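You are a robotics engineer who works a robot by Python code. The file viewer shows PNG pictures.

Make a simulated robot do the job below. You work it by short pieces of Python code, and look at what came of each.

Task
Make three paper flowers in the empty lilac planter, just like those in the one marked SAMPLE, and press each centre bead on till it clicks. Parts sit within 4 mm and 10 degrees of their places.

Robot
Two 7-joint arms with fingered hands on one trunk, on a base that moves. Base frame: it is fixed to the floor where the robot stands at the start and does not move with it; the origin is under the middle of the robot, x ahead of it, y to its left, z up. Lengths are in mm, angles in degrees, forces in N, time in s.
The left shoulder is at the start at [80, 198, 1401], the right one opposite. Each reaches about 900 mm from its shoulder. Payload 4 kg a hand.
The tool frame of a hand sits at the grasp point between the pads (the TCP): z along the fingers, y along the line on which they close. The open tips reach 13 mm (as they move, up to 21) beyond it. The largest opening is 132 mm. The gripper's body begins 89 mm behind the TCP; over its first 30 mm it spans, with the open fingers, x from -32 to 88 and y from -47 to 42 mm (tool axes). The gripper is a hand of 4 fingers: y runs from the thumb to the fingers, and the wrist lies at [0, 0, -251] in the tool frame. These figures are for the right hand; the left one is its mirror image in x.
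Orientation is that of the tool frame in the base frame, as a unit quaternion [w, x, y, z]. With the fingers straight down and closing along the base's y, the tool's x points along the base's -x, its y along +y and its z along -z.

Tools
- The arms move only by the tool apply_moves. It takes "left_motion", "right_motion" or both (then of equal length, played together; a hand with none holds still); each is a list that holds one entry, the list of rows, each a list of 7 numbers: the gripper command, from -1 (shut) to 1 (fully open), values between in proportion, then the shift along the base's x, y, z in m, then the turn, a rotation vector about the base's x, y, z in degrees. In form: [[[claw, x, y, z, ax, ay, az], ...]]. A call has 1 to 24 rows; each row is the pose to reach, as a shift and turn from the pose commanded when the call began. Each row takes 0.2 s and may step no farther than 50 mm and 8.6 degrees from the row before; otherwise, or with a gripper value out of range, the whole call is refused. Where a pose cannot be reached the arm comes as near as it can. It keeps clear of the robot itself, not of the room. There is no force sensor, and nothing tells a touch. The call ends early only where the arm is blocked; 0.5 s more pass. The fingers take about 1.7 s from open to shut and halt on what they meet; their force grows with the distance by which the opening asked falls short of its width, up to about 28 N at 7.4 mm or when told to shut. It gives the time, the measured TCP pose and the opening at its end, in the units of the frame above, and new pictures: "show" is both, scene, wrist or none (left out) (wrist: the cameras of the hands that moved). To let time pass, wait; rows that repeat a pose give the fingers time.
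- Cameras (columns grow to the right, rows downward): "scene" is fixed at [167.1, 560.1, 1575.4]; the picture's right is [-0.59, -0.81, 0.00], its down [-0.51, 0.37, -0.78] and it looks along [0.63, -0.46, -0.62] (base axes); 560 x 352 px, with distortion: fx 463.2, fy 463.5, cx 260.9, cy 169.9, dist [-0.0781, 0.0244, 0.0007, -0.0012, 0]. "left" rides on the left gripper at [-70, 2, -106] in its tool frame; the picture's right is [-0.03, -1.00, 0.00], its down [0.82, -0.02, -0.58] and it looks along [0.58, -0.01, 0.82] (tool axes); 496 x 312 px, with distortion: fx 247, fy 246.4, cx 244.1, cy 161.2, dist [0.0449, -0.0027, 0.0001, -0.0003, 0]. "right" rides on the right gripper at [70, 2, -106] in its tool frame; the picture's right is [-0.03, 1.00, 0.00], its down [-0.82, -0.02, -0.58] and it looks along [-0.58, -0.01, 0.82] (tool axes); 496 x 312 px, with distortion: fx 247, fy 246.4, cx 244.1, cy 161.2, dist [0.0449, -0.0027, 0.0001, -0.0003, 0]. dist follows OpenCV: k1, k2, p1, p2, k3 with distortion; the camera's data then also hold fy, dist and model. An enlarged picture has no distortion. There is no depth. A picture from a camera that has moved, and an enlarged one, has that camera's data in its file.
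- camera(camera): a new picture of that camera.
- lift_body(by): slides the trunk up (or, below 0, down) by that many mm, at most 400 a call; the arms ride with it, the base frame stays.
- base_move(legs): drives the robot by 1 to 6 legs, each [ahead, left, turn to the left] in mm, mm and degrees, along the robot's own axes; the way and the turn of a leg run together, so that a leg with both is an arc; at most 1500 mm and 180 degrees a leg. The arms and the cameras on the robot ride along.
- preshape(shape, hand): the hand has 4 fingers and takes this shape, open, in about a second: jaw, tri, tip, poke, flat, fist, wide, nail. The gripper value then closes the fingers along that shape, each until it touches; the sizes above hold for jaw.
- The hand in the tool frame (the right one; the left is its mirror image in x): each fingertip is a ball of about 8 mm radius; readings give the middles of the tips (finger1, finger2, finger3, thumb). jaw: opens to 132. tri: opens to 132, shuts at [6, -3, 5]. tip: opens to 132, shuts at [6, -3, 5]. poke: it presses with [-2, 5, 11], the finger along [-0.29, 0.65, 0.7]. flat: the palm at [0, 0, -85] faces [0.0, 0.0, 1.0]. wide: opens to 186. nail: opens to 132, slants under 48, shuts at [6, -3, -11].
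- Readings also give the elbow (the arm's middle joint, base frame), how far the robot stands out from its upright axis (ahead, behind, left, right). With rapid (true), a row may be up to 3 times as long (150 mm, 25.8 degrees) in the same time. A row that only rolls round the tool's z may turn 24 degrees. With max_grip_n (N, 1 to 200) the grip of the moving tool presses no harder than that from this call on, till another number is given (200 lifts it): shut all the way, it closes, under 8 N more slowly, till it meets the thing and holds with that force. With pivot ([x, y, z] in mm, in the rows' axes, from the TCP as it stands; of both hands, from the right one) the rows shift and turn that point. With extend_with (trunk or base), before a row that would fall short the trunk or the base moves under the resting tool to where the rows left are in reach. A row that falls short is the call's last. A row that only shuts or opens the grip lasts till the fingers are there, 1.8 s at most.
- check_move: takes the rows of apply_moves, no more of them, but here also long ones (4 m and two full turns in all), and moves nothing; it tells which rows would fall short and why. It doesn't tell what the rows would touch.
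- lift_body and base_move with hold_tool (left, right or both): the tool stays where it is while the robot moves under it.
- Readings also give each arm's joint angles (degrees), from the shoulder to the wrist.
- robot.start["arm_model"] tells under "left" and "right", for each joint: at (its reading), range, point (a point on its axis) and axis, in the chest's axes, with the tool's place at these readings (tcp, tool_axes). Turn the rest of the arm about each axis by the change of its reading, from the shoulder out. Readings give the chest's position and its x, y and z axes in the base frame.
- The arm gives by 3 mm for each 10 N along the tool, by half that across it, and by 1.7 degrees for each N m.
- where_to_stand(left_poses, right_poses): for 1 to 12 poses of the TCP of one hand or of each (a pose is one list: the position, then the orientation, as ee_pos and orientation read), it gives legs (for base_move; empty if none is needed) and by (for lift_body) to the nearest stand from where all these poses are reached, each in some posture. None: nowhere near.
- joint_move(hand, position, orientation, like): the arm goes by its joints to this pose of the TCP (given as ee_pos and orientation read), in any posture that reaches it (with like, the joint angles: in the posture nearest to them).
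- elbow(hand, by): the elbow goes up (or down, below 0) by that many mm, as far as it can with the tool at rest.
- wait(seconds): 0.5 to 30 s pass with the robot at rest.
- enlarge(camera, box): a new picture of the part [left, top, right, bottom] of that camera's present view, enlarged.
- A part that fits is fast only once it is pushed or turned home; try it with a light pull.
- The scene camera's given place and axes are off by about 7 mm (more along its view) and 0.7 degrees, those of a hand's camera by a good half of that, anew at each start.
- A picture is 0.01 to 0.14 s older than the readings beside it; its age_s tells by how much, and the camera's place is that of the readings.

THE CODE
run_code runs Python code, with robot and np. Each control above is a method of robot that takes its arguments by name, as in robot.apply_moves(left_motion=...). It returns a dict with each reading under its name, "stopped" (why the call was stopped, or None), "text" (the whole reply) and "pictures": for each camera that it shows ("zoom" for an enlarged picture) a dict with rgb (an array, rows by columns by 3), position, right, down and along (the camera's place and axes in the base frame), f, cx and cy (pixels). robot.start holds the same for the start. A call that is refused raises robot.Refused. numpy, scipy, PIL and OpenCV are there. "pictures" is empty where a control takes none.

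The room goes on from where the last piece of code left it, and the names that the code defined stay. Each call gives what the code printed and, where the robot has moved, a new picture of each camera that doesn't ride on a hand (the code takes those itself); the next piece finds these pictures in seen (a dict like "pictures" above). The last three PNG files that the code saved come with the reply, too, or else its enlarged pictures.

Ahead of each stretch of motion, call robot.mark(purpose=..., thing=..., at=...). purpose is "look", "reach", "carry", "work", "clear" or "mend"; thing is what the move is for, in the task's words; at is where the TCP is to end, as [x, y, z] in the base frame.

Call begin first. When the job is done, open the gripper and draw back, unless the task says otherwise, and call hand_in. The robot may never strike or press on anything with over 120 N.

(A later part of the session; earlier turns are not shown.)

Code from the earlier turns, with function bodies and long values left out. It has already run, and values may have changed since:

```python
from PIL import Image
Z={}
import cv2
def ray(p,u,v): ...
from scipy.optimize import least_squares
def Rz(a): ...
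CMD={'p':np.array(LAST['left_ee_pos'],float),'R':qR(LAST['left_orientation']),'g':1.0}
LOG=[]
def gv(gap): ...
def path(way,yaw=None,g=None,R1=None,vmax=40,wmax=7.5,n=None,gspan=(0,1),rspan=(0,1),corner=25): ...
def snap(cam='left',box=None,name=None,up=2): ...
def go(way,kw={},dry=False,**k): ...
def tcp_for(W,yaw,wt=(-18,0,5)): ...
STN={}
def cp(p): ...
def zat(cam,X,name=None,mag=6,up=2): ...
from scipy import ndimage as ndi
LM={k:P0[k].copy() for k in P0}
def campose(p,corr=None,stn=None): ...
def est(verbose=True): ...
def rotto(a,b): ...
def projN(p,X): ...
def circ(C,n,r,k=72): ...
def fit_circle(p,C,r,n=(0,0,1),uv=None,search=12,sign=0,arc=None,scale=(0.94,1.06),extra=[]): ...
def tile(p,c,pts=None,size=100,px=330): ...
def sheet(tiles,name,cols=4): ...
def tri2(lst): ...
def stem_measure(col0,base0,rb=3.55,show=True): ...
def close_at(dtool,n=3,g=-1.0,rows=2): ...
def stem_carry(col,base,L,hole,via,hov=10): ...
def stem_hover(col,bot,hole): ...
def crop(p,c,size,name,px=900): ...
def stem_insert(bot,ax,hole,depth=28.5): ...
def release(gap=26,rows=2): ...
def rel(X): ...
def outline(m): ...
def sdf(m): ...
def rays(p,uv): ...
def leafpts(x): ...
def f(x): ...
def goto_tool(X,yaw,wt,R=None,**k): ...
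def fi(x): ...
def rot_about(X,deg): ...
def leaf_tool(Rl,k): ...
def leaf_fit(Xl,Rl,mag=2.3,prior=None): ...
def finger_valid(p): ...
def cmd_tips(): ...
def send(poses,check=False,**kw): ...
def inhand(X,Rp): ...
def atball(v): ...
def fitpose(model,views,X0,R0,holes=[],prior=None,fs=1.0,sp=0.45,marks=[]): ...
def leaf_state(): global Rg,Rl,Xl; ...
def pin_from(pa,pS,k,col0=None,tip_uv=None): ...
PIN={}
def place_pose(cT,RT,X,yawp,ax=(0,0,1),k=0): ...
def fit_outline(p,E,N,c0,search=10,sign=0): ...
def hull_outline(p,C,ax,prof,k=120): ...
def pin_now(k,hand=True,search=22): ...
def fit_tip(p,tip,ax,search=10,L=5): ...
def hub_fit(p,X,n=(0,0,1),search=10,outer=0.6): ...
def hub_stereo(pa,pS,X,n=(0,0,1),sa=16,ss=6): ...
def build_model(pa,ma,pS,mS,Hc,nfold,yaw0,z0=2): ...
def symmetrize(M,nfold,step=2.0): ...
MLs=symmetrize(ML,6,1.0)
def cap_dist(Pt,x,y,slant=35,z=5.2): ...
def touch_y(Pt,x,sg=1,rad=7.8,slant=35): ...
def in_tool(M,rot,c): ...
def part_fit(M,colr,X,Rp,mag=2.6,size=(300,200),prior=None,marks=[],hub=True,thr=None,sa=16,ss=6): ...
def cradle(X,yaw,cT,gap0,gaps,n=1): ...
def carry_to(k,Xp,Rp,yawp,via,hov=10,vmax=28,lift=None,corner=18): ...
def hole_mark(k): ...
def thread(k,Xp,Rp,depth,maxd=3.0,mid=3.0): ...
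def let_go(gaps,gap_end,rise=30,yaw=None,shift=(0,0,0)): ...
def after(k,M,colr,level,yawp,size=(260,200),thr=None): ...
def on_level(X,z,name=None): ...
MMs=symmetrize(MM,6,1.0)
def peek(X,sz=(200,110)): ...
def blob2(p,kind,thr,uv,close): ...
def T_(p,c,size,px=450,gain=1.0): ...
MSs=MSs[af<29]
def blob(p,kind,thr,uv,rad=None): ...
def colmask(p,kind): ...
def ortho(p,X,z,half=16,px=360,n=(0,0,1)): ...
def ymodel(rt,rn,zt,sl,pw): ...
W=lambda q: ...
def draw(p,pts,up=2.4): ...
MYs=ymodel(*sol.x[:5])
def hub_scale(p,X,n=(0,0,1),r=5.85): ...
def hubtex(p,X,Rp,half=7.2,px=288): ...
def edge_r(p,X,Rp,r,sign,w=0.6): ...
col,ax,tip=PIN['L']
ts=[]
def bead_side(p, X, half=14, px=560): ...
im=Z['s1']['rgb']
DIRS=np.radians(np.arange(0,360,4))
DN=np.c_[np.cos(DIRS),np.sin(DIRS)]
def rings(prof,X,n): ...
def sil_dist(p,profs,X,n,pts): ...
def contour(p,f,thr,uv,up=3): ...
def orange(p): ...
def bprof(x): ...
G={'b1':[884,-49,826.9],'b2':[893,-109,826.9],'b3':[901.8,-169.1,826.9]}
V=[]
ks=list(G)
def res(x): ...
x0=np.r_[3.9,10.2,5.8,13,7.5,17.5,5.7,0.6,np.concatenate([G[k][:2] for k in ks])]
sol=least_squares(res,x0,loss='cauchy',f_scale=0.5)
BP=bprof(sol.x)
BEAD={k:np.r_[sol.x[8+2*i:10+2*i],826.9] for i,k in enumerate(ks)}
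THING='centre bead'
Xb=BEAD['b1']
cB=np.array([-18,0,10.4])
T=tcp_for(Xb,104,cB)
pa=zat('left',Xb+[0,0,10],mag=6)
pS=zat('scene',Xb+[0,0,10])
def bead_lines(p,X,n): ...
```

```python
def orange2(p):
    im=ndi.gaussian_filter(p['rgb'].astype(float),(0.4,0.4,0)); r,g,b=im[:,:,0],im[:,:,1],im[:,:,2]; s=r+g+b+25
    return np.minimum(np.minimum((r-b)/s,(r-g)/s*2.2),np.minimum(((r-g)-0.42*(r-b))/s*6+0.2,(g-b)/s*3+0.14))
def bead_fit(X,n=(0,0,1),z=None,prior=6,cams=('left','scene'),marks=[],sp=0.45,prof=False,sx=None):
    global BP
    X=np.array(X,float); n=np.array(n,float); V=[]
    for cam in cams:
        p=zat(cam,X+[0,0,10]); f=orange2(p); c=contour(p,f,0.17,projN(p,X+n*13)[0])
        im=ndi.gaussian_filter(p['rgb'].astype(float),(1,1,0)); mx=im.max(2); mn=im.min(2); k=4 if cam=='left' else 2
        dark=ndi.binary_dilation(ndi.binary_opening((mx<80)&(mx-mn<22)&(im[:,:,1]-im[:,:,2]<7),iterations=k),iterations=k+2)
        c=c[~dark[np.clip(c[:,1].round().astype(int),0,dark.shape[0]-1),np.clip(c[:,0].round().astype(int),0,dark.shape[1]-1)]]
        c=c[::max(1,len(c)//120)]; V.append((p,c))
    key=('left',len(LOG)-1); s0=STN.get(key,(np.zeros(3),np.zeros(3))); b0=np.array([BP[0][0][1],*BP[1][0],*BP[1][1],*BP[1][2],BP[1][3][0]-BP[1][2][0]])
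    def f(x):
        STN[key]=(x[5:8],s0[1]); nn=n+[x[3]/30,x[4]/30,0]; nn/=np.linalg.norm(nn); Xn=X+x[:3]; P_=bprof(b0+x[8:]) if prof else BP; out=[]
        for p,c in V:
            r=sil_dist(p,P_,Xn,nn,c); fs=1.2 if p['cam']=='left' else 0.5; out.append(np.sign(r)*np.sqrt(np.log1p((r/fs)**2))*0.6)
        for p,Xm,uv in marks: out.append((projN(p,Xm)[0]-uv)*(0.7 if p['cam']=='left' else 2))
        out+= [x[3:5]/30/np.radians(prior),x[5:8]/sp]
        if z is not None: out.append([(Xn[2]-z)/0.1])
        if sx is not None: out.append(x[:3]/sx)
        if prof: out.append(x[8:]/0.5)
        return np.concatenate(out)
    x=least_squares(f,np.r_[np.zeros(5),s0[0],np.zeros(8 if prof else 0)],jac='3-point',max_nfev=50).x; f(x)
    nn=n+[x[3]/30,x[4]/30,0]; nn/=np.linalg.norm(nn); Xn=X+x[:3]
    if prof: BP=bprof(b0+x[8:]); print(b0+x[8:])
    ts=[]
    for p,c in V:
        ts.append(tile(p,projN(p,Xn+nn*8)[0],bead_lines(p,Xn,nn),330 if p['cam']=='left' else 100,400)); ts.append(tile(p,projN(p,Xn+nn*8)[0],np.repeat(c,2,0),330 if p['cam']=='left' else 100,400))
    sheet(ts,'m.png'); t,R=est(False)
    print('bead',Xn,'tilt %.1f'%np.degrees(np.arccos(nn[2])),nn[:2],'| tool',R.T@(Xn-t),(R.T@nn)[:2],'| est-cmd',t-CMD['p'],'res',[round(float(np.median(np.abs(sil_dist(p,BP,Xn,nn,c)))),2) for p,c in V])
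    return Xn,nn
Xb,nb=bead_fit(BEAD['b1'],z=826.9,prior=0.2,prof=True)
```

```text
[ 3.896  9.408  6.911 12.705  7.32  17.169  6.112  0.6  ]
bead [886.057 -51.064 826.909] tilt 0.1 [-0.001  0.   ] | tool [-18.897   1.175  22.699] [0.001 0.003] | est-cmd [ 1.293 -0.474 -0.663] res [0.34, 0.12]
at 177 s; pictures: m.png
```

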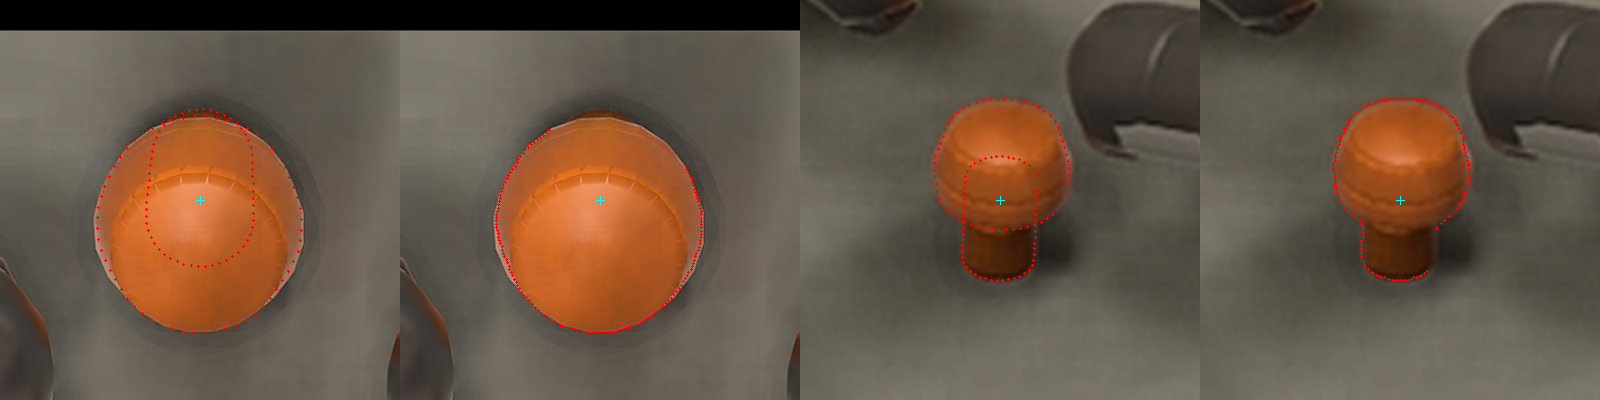

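```python
t,R=est(False); pz=zat('left',t+R@np.array([-18,0,-11]),mag=3.5)
def pair_centre(x=-18,zc=-10.8,mag=3.5):
    t,R=est(False); C=t+R@np.array([x,0,zc]); p=zat('left',C,mag=mag); out=[]
    g=np.array(LOG[-1]['r']['left_fingertips']); half=np.abs(g[np.sign(g[:,0])==np.sign(x),1]).mean()
    for s in (1,-1):
        c=t+R@np.array([x,s*half,zc]); o=campose(p)[0]; uv,sc_,score,E=None,None,None,None
        d=(c-o)/np.linalg.norm(c-o); e1=-s*R[:,1]; e1=e1-d*(e1@d); e1/=np.linalg.norm(e1); e2=np.cross(d,e1); A=np.radians(np.arange(-35,36,3.0))
        P=c+8.1*(np.outer(np.cos(A),e1)+np.outer(np.sin(A),e2)); c0=projN(p,c)[0]; E=projN(p,P)-c0; N=E/np.linalg.norm(E,axis=1)[:,None]
        cc,sc=fit_outline(p,E,N,c0,12,sign=1); du=cc-c0; k=(projN(p,c+R[:,1])[0]-c0); out.append(s*half+du@k/(k@k))
    print('pair',out,'centre',np.mean(out)); return np.mean(out)
yc=pair_centre(-18)
T,R1=goto_tool(Xb,104,[-18,yc,10.4]); print(T)
send(path([T],R1=R1,g=gv(17),vmax=6)+[(T,R1,-1.0)],max_grip_n=2)
Xq,nq=bead_fit(Xb)
```

```text
pair [np.float64(18.313113352864058), np.float64(-18.854939006085427)] centre -0.27091282661068483
[888.855 -68.122 837.972]
t 179.1 cmd [888.855 -68.122 837.972] yaw 104.4 err [ 0.645  1.222 -1.072] rot [-0.126  0.106 -0.094] gap 4.6 stopped None
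   tips [[-17.6, 12.4, -9.7], [17.9, 7.1, -10.8], [17.6, -7.0, -11.5], [-17.9, -12.6, -10.4]] q [28.4, 9.3, 15.0, 67.2, 143.7, 111.6, -14.2] chest [278.7, -120.5, 1422.0]
bead [886.732 -50.562 827.116] tilt 0.6 [-0.005  0.01 ] | tool [-17.625  -0.951  10.385] [-0.011  0.004] | est-cmd [ 1.301  0.245 -0.469] res [0.59, 0.08]
at 179 s; pictures: scene, m.png
```

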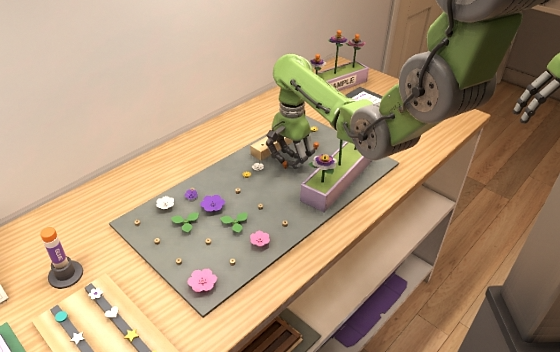

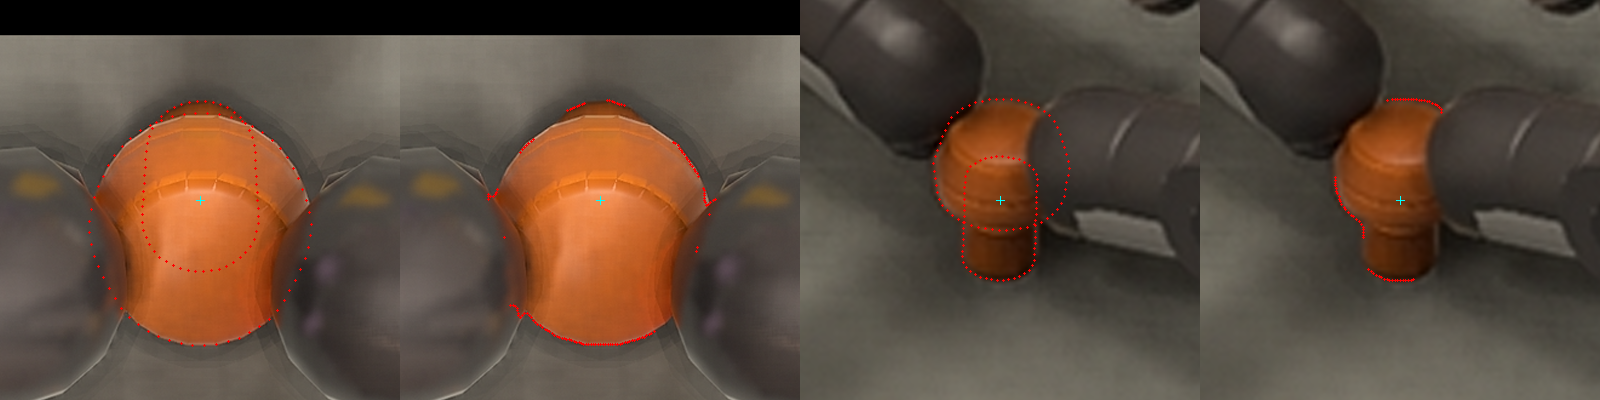

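```python
robot.mark(purpose='carry',thing=THING,at=[float(a) for a in T+[0,0,12]])
send([(T+[0,0,z],R1,-1.0) for z in [0.7,2,4,7.5,12]])
Xq,nq=bead_fit(Xq+[0,0,11.5],nq)
```

```text
t 180.4 cmd [888.855 -68.122 849.972] yaw 104.4 err [ 0.045  1.222 -0.772] rot [-0.126  0.106 -0.094] gap 4.2 stopped None
   tips [[-17.6, 12.4, -9.7], [17.9, 7.1, -10.8], [18.8, -8.4, -10.7], [-17.9, -12.6, -10.4]] q [28.5, 8.2, 16.7, 68.6, 142.2, 114.6, -15.9] chest [278.6, -120.4, 1422.0]
bead [885.75  -50.088 838.347] tilt 0.6 [-0.009  0.004] | tool [-17.333  -1.1    11.213] [-0.005  0.009] | est-cmd [ 0.106  0.981 -0.389] res [0.77, 0.17]
at 180 s; pictures: scene, m.png
```

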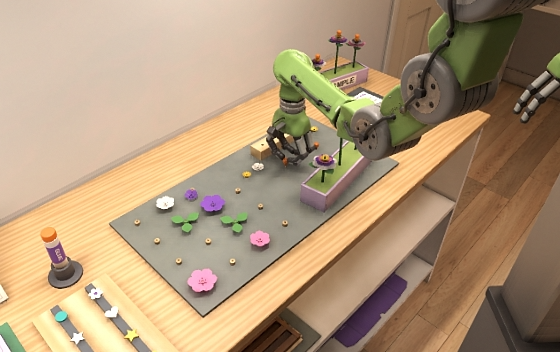

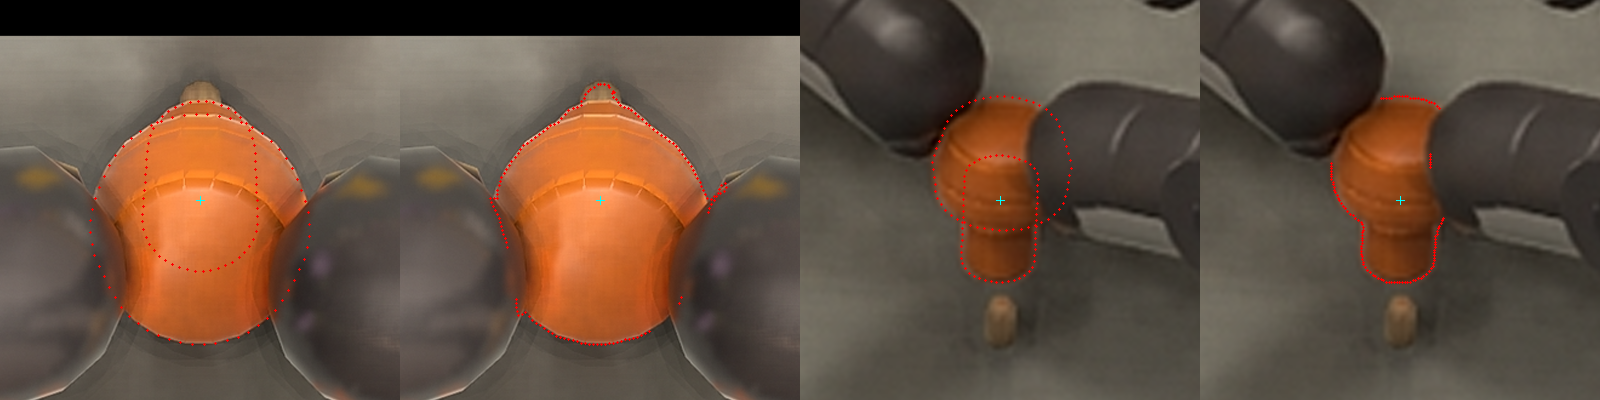

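```python
t,R=est(False); cBh=np.array([-17.45,-1.05,10.7]); Xq=t+R@cBh; Rq=rotto([0,0,1],nq)@Rz(0)
Xh,Rh=carry_to('L',Xq,Rq,8,[(850,-66,-15),(790,-64,6)],hov=14,corner=22)
def bead_meas(k,Xh,n,hand=True):
    STN.pop(('left',len(LOG)-1),None)
    tl=pin_now(k,hand=hand,search=12); sheet(tl,'m2.png'); col,ax,tip=PIN[k]; marks=[]
    if hand:
        pa=zat('left',tip); uv,sc,E=fit_tip(pa,tip,ax,search=14); marks=[(pa,tip,uv)]
    X,n=bead_fit(Xh,n,marks=marks); h=(X-tip)@ax; print('base over tip %.2f'%h,'off',X-tip-ax*h); return X,n
Xh,nh=bead_meas('L',Xh,Rh[:,2])
pl=snap('left',name='a.png')
```

```text
T [751.855 -62.875 975.587] yaw 112.3
t 183.1 cmd [751.855 -62.875 975.587] yaw 112.3 err [ 0.145 -0.025  0.513] rot [ 0.165 -0.037 -0.097] gap 4.2 stopped None
   tips [[-17.6, 12.4, -9.7], [17.9, 7.1, -10.8], [18.8, -8.4, -10.7], [-17.9, -12.6, -10.4]] q [25.6, -28.7, 48.5, 95.6, 112.2, 156.6, -34.8] chest [277.0, -119.0, 1421.1]
pin L scene only [ 0.242 -0.281 73.599] score 5.5
   stereo [ 0.171 -0.794 73.49 ] 0.84 len 88.49396362885916 score 3.1
bead [746.45  -45.913 964.898] tilt 0.7 [0.008 0.009] | tool [-17.64   -0.917  10.774] [-0.012 -0.003] | est-cmd [ 0.446  0.217 -0.038] res [5.68, 0.35]
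base over tip 13.89 off [0.137 0.454 0.001]
at 183 s; pictures: scene, m2.png, m.png, a.png
```

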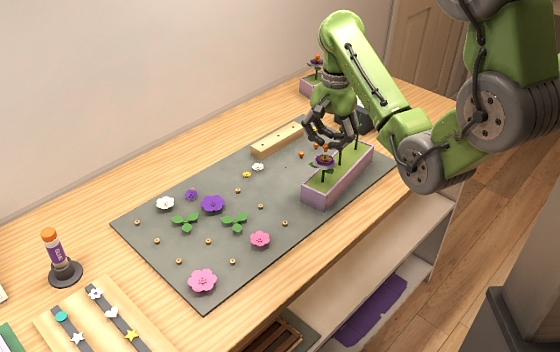

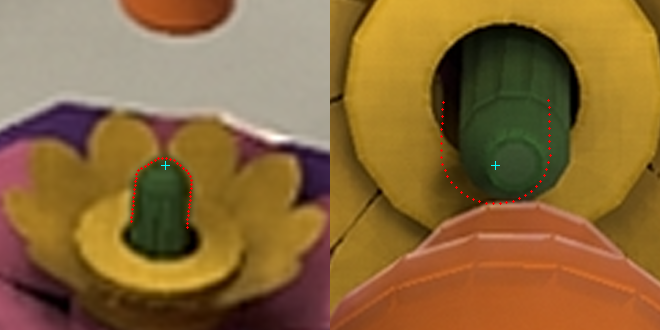

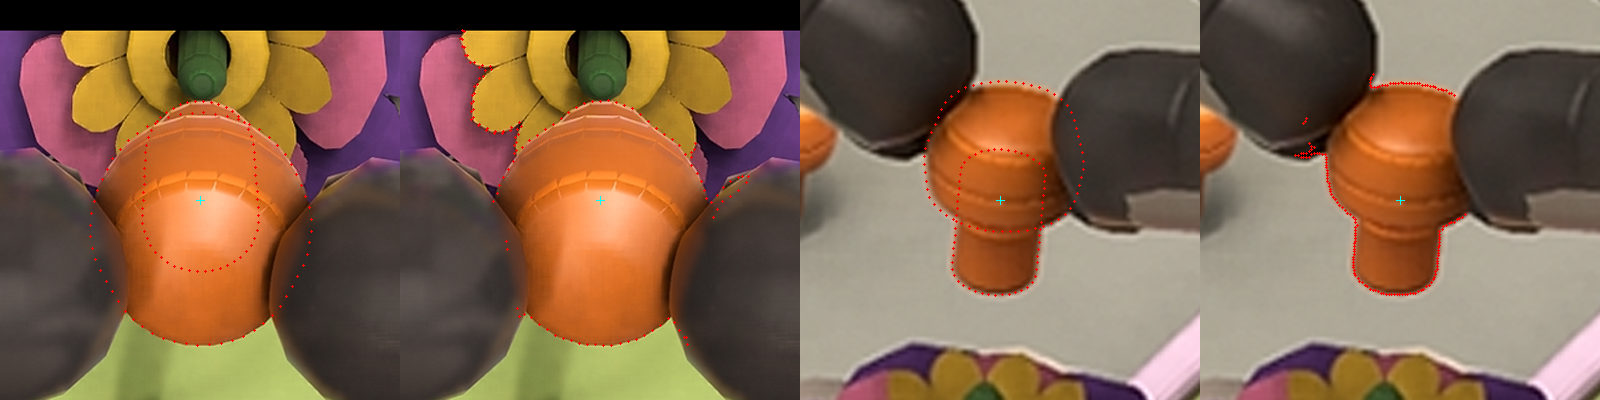

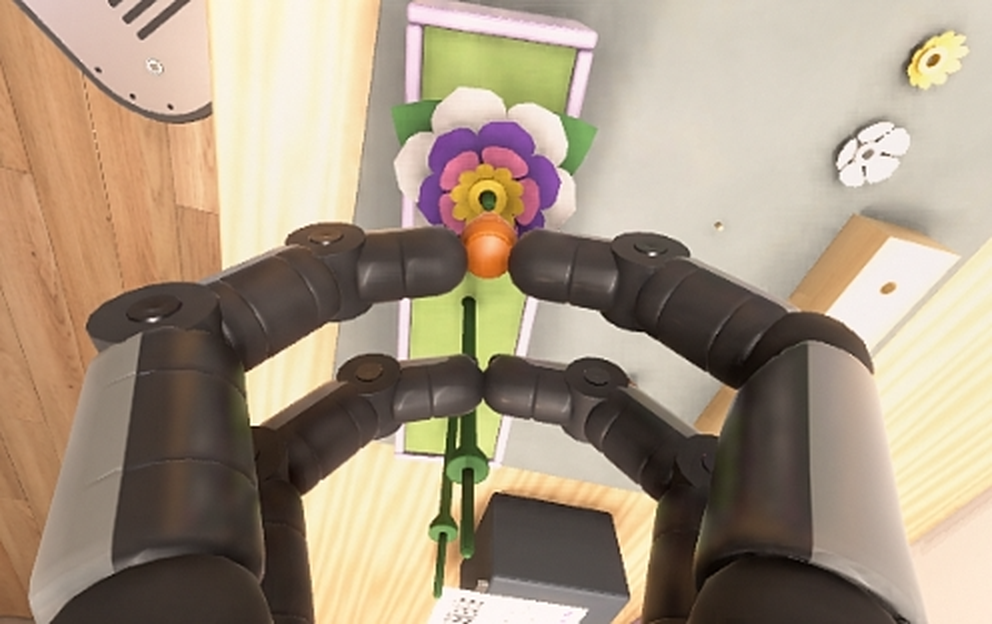

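```python
def fit_tip_g(p,tip,ax,search=16,L=4):
    q=dict(p); gm=colmask(p,'green'); v=np.clip(128-gm*900,0,255).astype(np.uint8); v=np.clip(v,60,190); q['rgb']=np.dstack([v]*3)
    return fit_tip(q,tip,ax,search=search,L=L)
def bead_meas(k,Xh,n,hand=True):
    STN.pop(('left',len(LOG)-1),None)
    tl=pin_now(k,hand=False,search=12); col,ax,tip=PIN[k]; marks=[]
    if hand:
        pa=zat('left',tip); uv,sc,E=fit_tip_g(pa,tip,ax,search=18); marks=[(pa,tip,uv)]; tl.append(tile(pa,uv,E,120)); print('hand pin',uv-projN(pa,tip)[0],sc)
    sheet(tl,'m2.png')
    X,n=bead_fit(Xh,n,marks=marks,sp=0.6); h=(X-tip)@ax; print('base over tip %.2f'%h,'off',X-tip-ax*h); return X,n
Xh,nh=bead_meas('L',Xh,nh)
```

```text
pin L scene only [ 0.242 -0.281 73.599] score 5.5
hand pin [0.4 4. ] 6.85906253768276
bead [746.38  -45.785 965.052] tilt 0.5 [-0.007 -0.005] | tool [-17.738  -1.19   10.791] [-0.005  0.017] | est-cmd [0.16  0.151 0.134] res [6.39, 0.32]
base over tip 14.04 off [0.067 0.582 0.002]
at 183 s; pictures: m2.png, m.png
```

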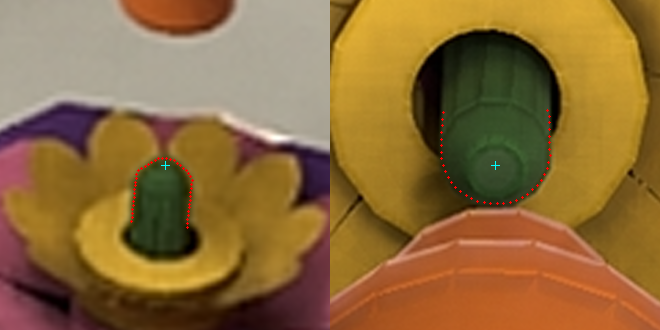

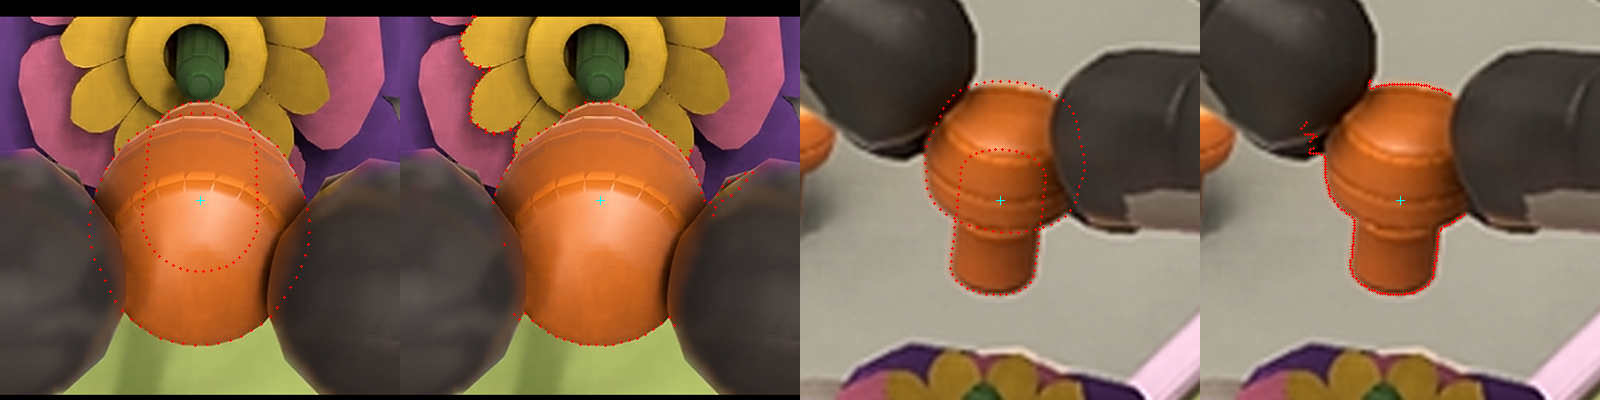

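```python
def bead_to(k,Xh,h,zs=None,corr=True,**kw):
    col,ax,tip=PIN[k]; H=(Xh-tip)@ax; d=(tip+ax*H-Xh) if corr else np.zeros(3); assert np.linalg.norm(d)<2.5
    p1=CMD['p']+d; tot=H-h; n=max(2,int(np.ceil(abs(tot)/3.2))) if zs is None else zs
    e=np.linspace(0,1,n+1)[1:]; send([(p1-ax*tot*s,CMD['R'],CMD['g']) for s in e],**kw); return Xh+d-ax*tot
robot.mark(purpose='carry',thing=THING,at=[float(a) for a in CMD['p']-[0,0,19]])
Xh=bead_to('L',Xh,2.0)
Xh,nh=bead_fit(Xh,nh,prior=2,sp=0.4); col,ax,tip=PIN['L']; h=(Xh-tip)@ax; print(h,Xh-tip-ax*h)
b=zat('scene',tip); sheet([tile(b,projN(b,tip)[0],None,80,600),tile(b,projN(b,tip)[0],np.vstack([bead_lines(b,Xh,nh),projN(b,rings([(-1.2,1.9),(-6,1.9)],tip,ax))]),80,600)],'m2.png')
```

```text
t 184.2 cmd [751.756 -63.418 963.545] yaw 112.3 err [ 0.444 -0.582  0.055] rot [ 0.133  0.123 -0.256] gap 4.2 stopped None
   tips [[-17.6, 12.4, -9.7], [17.9, 7.1, -10.8], [18.8, -8.4, -10.7], [-17.9, -12.6, -10.4]] q [25.4, -27.9, 46.2, 95.4, 116.1, 152.3, -30.9] chest [277.1, -119.1, 1421.1]
bead [746.581 -46.76  952.346] tilt 1.7 [ 0.017 -0.025] | tool [-18.092  -1.075  10.706] [0.02  0.004] | est-cmd [ 0.742 -0.569 -0.649] res [10.91, 0.65]
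1.338895096715683 [ 0.302 -0.434 -0.002]
at 184 s; pictures: scene, m.png, m2.png
```

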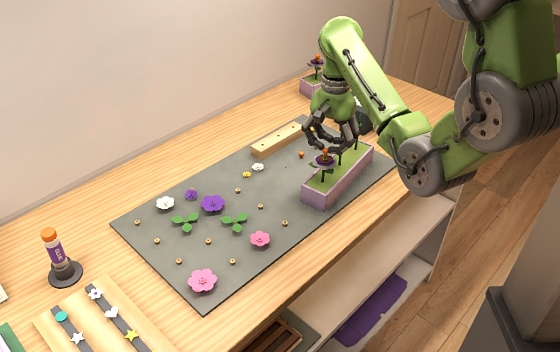

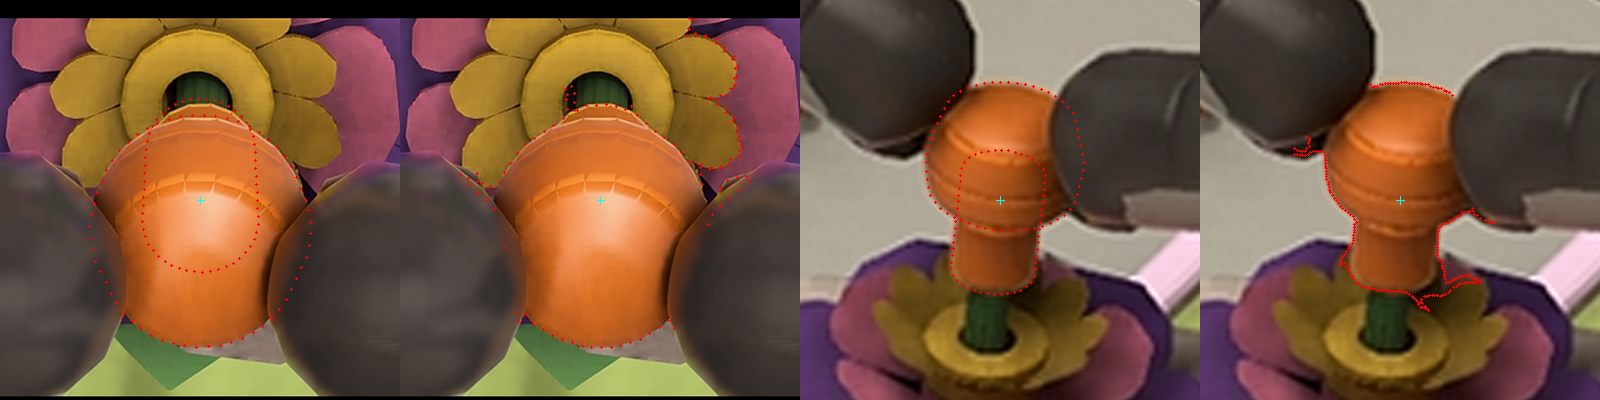

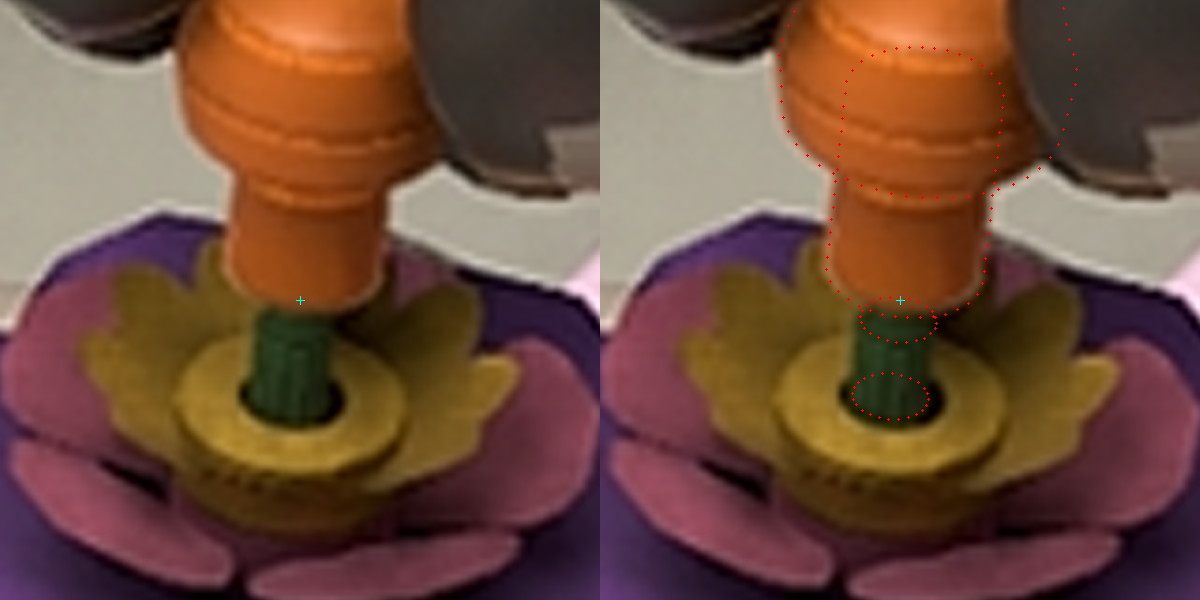

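```python
Xh=np.array([746.4,-46.53,952.7])
Xh=bead_to('L',Xh,-3.2,zs=4)
def bead_look(k,Xh,nh):
    col,ax,tip=PIN[k]; b=zat('scene',tip); a=zat('left',tip+[0,0,5]); t,R=est(False)
    sheet([tile(b,projN(b,tip)[0],None,90,500),tile(b,projN(b,tip)[0],np.vstack([bead_lines(b,Xh,nh),projN(b,rings([(-6.2,5.8)],tip,ax))]),90,500),tile(a,projN(a,tip+[0,0,5])[0],None,330,500)],'m2.png')
    print('est-cmd',t-CMD['p'],'bead by hand',t+R@cBh)
bead_look('L',Xh,[0,0,1])
```

```text
t 185.3 cmd [751.622 -63.2   958.654] yaw 112.3 err [ 0.578 -0.4   -1.554] rot [ 0.229  0.058 -0.097] gap 4.2 stopped None
   tips [[-17.6, 12.4, -9.7], [17.9, 7.1, -10.8], [18.8, -8.4, -10.7], [-17.9, -12.6, -10.4]] q [25.4, -27.4, 44.6, 96.0, 117.2, 150.9, -29.8] chest [276.9, -119.0, 1421.1]
est-cmd [ 0.515 -0.111 -0.946] bead by hand [746.432 -46.667 947.196]
at 185 s; pictures: scene, m2.png
```

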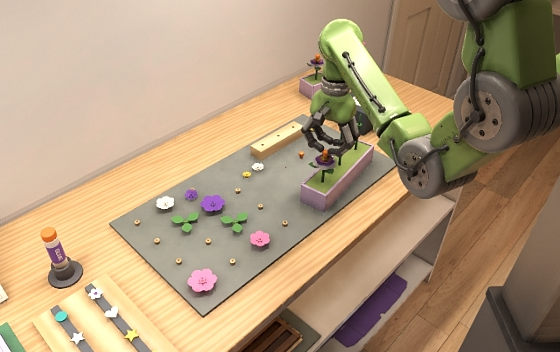

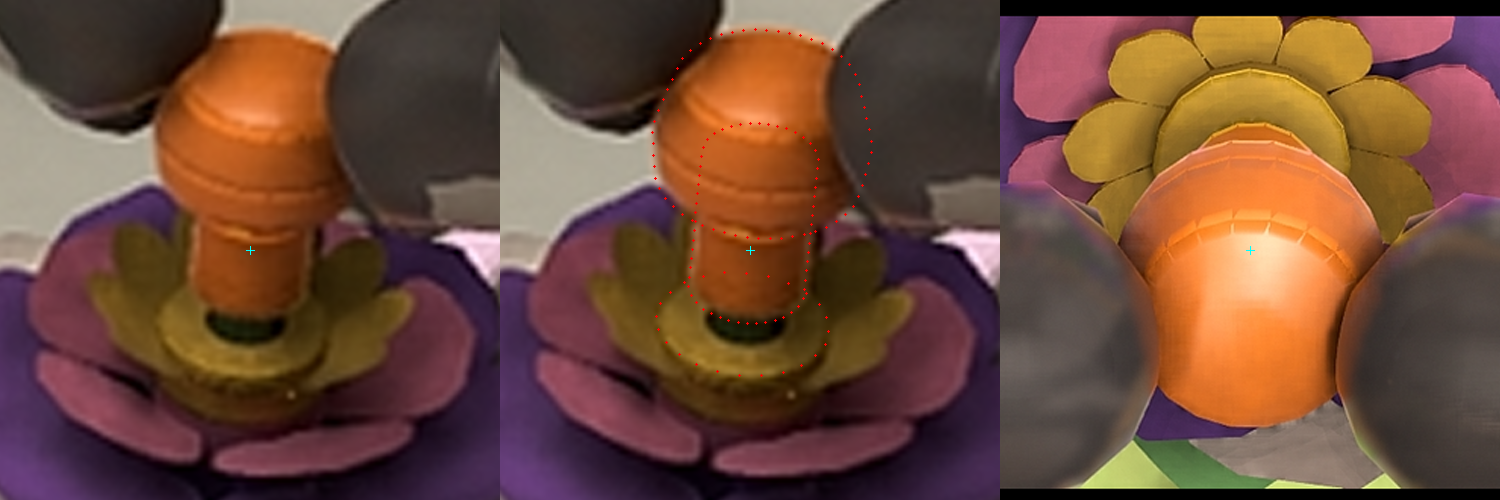

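```python
robot.mark(purpose='work',thing=THING,at=[float(a) for a in CMD['p']-[0,0,6]])
p0=CMD['p'].copy(); Rc=CMD['R']
send([(p0-ax*z,Rc,-1.0) for z in [1.5,3,4.5,5.5]])
bead_look('L',Xh-ax*3,[0,0,1])
```

```text
t 186.6 cmd [751.607 -63.183 953.154] yaw 112.3 err [-0.407  0.283  0.846] rot [ 0.26  -0.1   -0.257] gap 4.2 stopped None
   tips [[-17.9, 10.8, -11.3], [17.9, 7.1, -10.8], [18.8, -8.4, -10.7], [-18.7, -12.4, -11.1]] q [25.4, -26.8, 43.2, 96.4, 118.2, 149.7, -28.7] chest [276.6, -119.1, 1421.1]
est-cmd [ 0.397 -0.649  1.258] bead by hand [746.33  -47.193 943.875]
at 187 s; pictures: scene, m2.png
```

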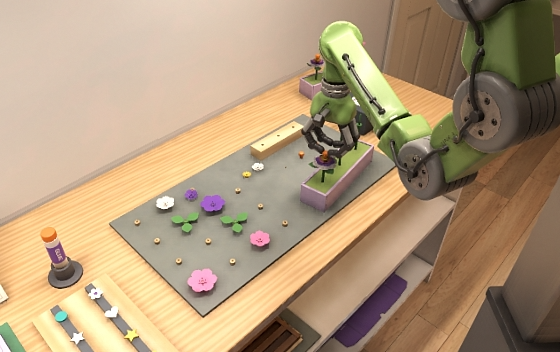

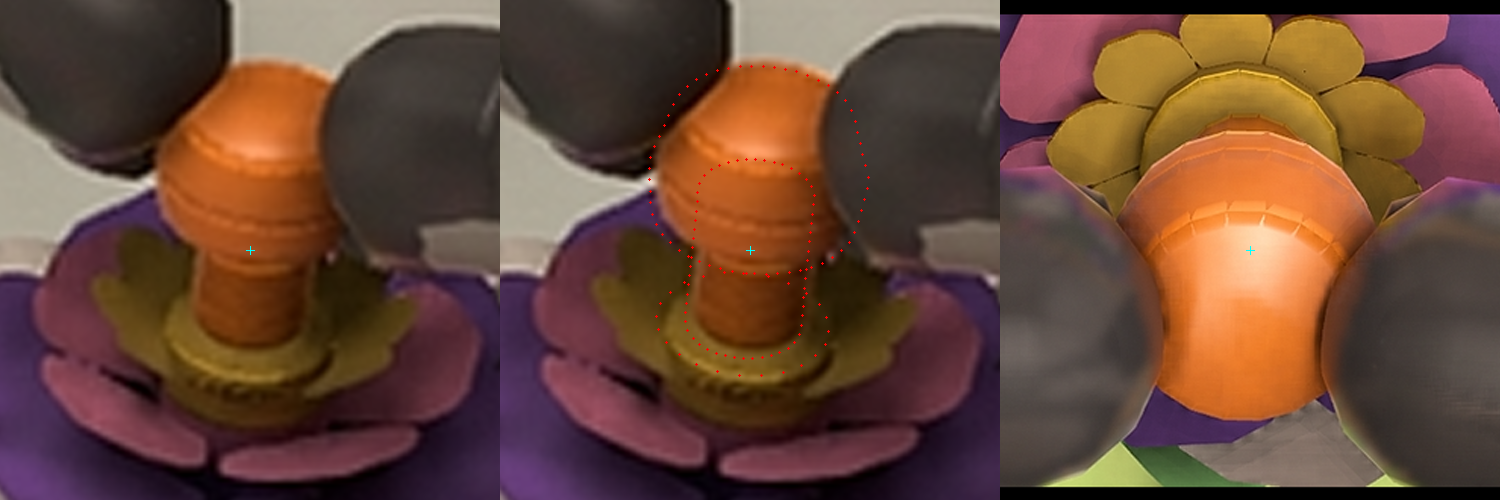

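```python
b0=zat('scene',tip); a0=zat('left',tip+[0,0,5])
p0=CMD['p'].copy()
send([(p0-ax*z,Rc,-1.0) for z in [1.2,2.4,3.5]])
b1=zat('scene',tip); a1=zat('left',tip+[0,0,5]); est()
def grid(t,step=25):
    t=t.copy()
    for v in range(0,t.shape[0],step): cv2.line(t,(0,v),(14,v),(0,255,255)); cv2.line(t,(t.shape[1]-14,v),(t.shape[1],v),(0,255,255))
    return (255*(t/255.)**0.7).astype(np.uint8)
sheet([grid(tile(b0,projN(b0,tip)[0],None,80,640)),grid(tile(b1,projN(b1,tip)[0],None,80,640))],'m2.png')
```

```text
t 187.4 cmd [751.598 -63.172 949.654] yaw 112.3 err [0.702 0.572 3.446] rot [ 0.324 -0.006 -0.098] gap 5.1 stopped None
   tips [[-17.9, 10.8, -11.3], [17.9, 7.1, -10.8], [18.8, -8.4, -10.7], [-17.6, -12.5, -11.3]] q [25.5, -26.4, 42.6, 96.3, 118.5, 149.1, -28.3] chest [276.7, -120.0, 1421.6]
est-cmd [0.403 1.023 2.828] [ 0.296 -0.05  -0.192]
at 187 s; pictures: scene, m2.png
```

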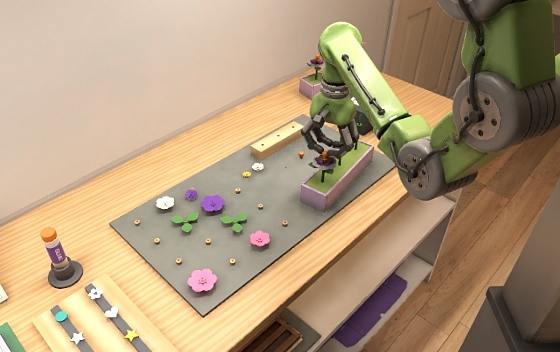

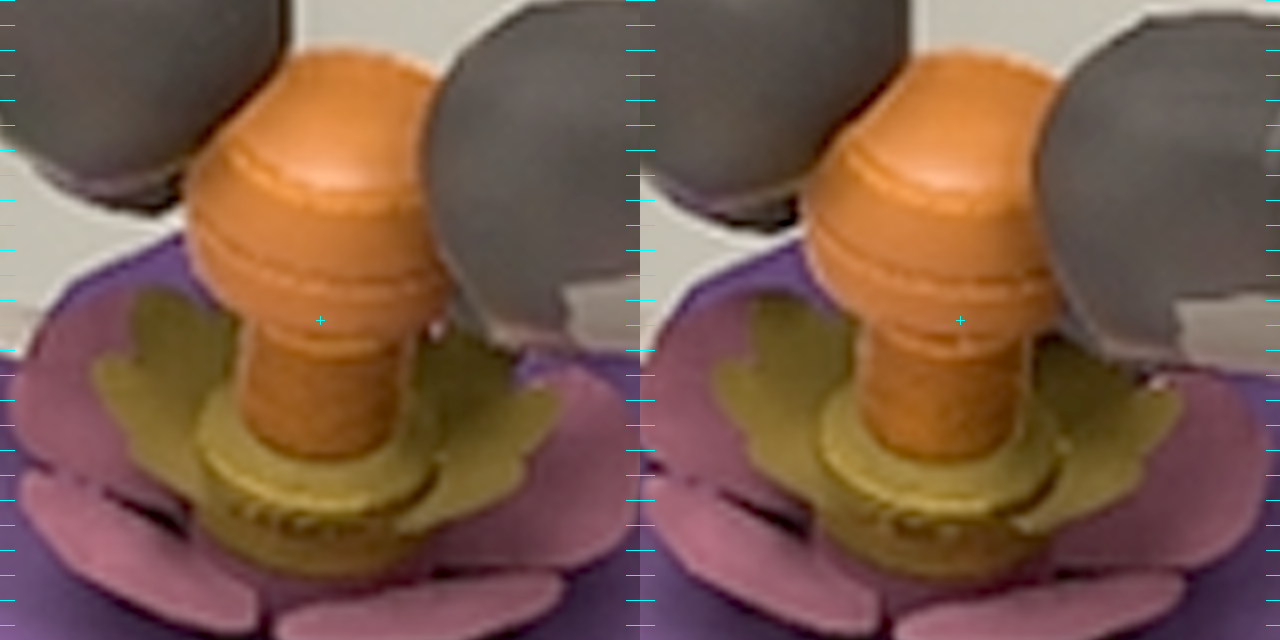

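```python
def edge_score(p,P,N2):
    im=cv2.GaussianBlur(p['rgb'].astype(np.float32),(0,0),0.7); im=np.sqrt(im+4)*16
    gx=cv2.Sobel(im,cv2.CV_32F,1,0,ksize=3)/8; gy=cv2.Sobel(im,cv2.CV_32F,0,1,ksize=3)/8
    uv=projN(p,P).astype(np.float32); G=cv2.remap(gx,uv[None,:,0],uv[None,:,1],cv2.INTER_LINEAR)[0]*N2[:,0:1]+cv2.remap(gy,uv[None,:,0],uv[None,:,1],cv2.INTER_LINEAR)[0]*N2[:,1:2]
    return np.sqrt(np.linalg.norm(G,axis=1)+0.2).mean()
def fit_layer(p,M,X,yaw,search=10):
    P=M@Rz(yaw).T+X; c0=projN(p,X)[0]; E=projN(p,P)-c0; T_=np.roll(E,-1,0)-np.roll(E,1,0); N=np.c_[T_[:,1],-T_[:,0]]; N/=np.linalg.norm(N,axis=1)[:,None]+1e-9
    c,sc=fit_outline(p,E,N,c0,search); return c,sc,E+c
def stack_meas(p,uvb,D,yaws,skip=None):
    p=dict(p); p.setdefault('cam','scene'); p.setdefault('log',0)
    o,d=ray(cp(p),*uvb); Xb=o+d*D-[0,0,13]
    c0,E,N=hull_outline(p,Xb,[0,0,1],[(r,z) for z,r in BP[1]]); m=np.ones(len(E),bool) if skip is None else skip(N)
    c,sc=fit_outline(p,E[m],N[m],c0,8); o,d=ray(cp(p),*c); Xb=o+d*((Xb-o)@d); pts=[E[m]+c]
    up=(projN(p,Xb+[0,0,1])[0]-projN(p,Xb)[0]); out=[]
    for M,z,yw in zip([MYs,MSs,MMs,MLs],[-1.2,-5.7,-10.2,-14.7],yaws):
        best=max((fit_layer(p,M,Xb+[0,0,z],y,5)+(y,) for y in yw),key=lambda r:r[1]); cc,sc,P,y=best
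        dz=(cc-c)@up/(up@up); out.append((round(dz,2),round(sc,1),round(y))); pts.append(P)
    print(Xb,out); return tile(p,c,np.vstack(pts),p['f']/D*66,640)
ts=[]
yw=[np.arange(-10,26,4),np.arange(-12,12,4),np.arange(10,32,4),np.arange(-15,6,4)]
o=cp(Z['s1'])['position'] if False else None
for key,uv in [('s1',(252,131)),('s2',(194,96)),('s2',(388,135))]:
    p=dict(Z[key]); p['cam']='scene'; p['log']=0; o,d=ray(cp(p),*uv); zt={252:877.5+82,194:877.5+142,388:877.5+112}[uv[0]]; D=(zt-o[2])/d[2]; print('D',D)
    ts.append(stack_meas(p,uv,D,yw))
sheet(ts,'m.png')
```

```text
D 1462.2587344342528
[1128.07  -367.677  946.874] [(np.float64(-0.04), np.float64(4.2), -10), (np.float64(-4.31), np.float64(3.7), 0), (np.float64(-8.67), np.float64(4.6), 26), (np.float64(-13.69), np.float64(4.6), -3)]
D 1483.1452934899564
[1120.582 -443.662 1007.402] [(np.float64(0.08), np.float64(4.2), -10), (np.float64(-4.15), np.float64(3.6), -4), (np.float64(-8.58), np.float64(4.9), 26), (np.float64(-13.67), np.float64(4.5), -3)]
D 1546.2703328028904
[1116.468 -523.325  977.451] [(np.float64(0.01), np.float64(4.3), -10), (np.float64(-4.52), np.float64(3.8), -8), (np.float64(-8.59), np.float64(5.1), 26), (np.float64(-13.57), np.float64(4.4), -3)]
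at 187 s; pictures: m.png
```

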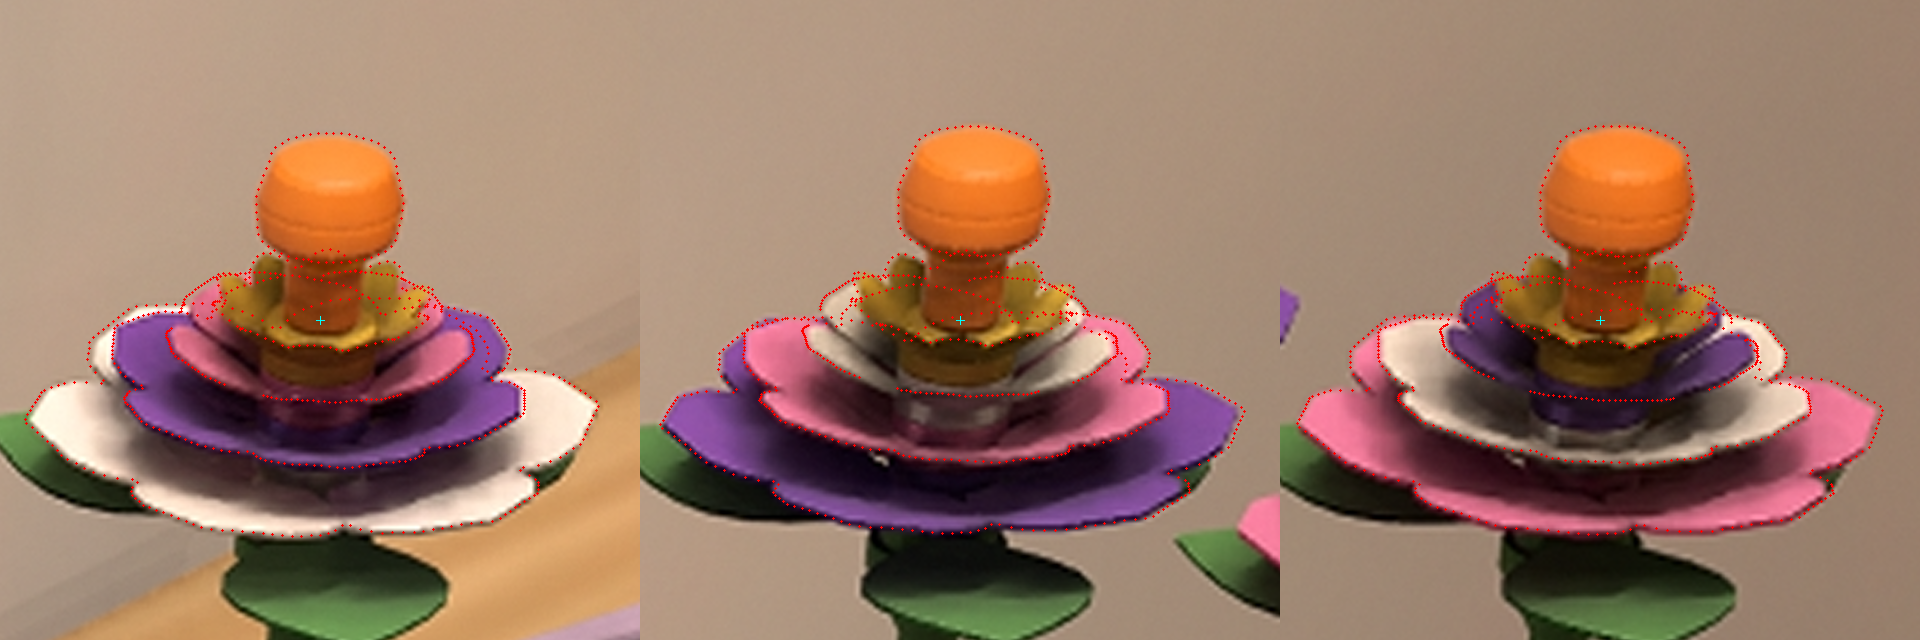

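```python
p=zat('scene',tip); uv=projN(p,np.array([746.3,-46.3,945.5+13]))[0]; D=np.linalg.norm(np.array([746.3,-46.3,958.5])-cp(p)['position']) if isinstance(cp(p),dict) else np.linalg.norm(np.array([746.3,-46.3,958.5])-campose(p)[0])
yw2=[np.arange(4,20,3),np.arange(10,24,3),np.arange(30,44,3),np.arange(5,18,3)]
t1=stack_meas(p,uv,D,yw2,skip=lambda N:((N[:,1]<-0.9)|((N[:,0]<-0.2)&(N[:,1]>0))))
Image.fromarray(cv2.resize(t1,None,fx=1.6,fy=1.6)).save('m.png')
```

```text
[746.19  -45.852 944.968] [(np.float64(0.66), np.float64(3.4), 13), (np.float64(-4.39), np.float64(4.7), 16), (np.float64(-8.53), np.float64(4.4), 33), (np.float64(-14.34), np.float64(4.6), 8)]
at 187 s; pictures: m.png
```

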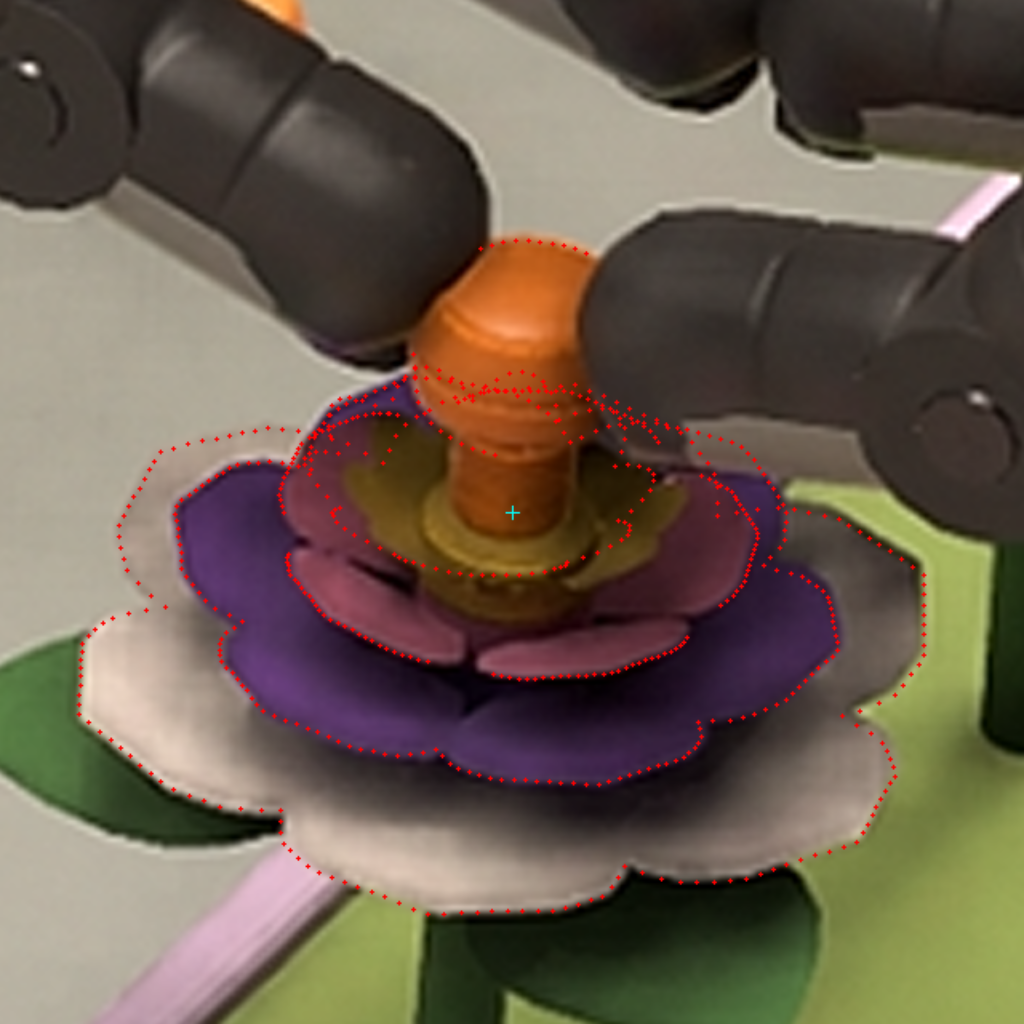

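```python
p0=CMD['p'].copy(); robot.mark(purpose='work',thing=THING,at=[float(a) for a in p0+[0,0,8.5]])
send([(p0+ax*z,Rc,-1.0) for z in [3,5.5,7.2,8.5]])
b2=zat('scene',tip); est()
sheet([grid(tile(b1,projN(b1,tip)[0],None,130,640)),grid(tile(b2,projN(b2,tip)[0],None,130,640))],'m2.png')
```

```text
t 188.6 cmd [751.621 -63.199 958.154] yaw 112.3 err [-1.021 -0.001 -1.054] rot [ 0.133  0.123 -0.256] gap 4.4 stopped None
   tips [[-18.0, 10.7, -9.9], [17.9, 7.1, -10.8], [18.8, -8.4, -10.7], [-18.2, -12.8, -10.8]] q [25.5, -27.3, 44.4, 96.1, 117.3, 150.7, -29.7] chest [276.5, -119.5, 1422.1]
est-cmd [-0.455 -0.59  -0.259] [ 0.006 -0.063 -0.276]
at 189 s; pictures: scene, m2.png
```

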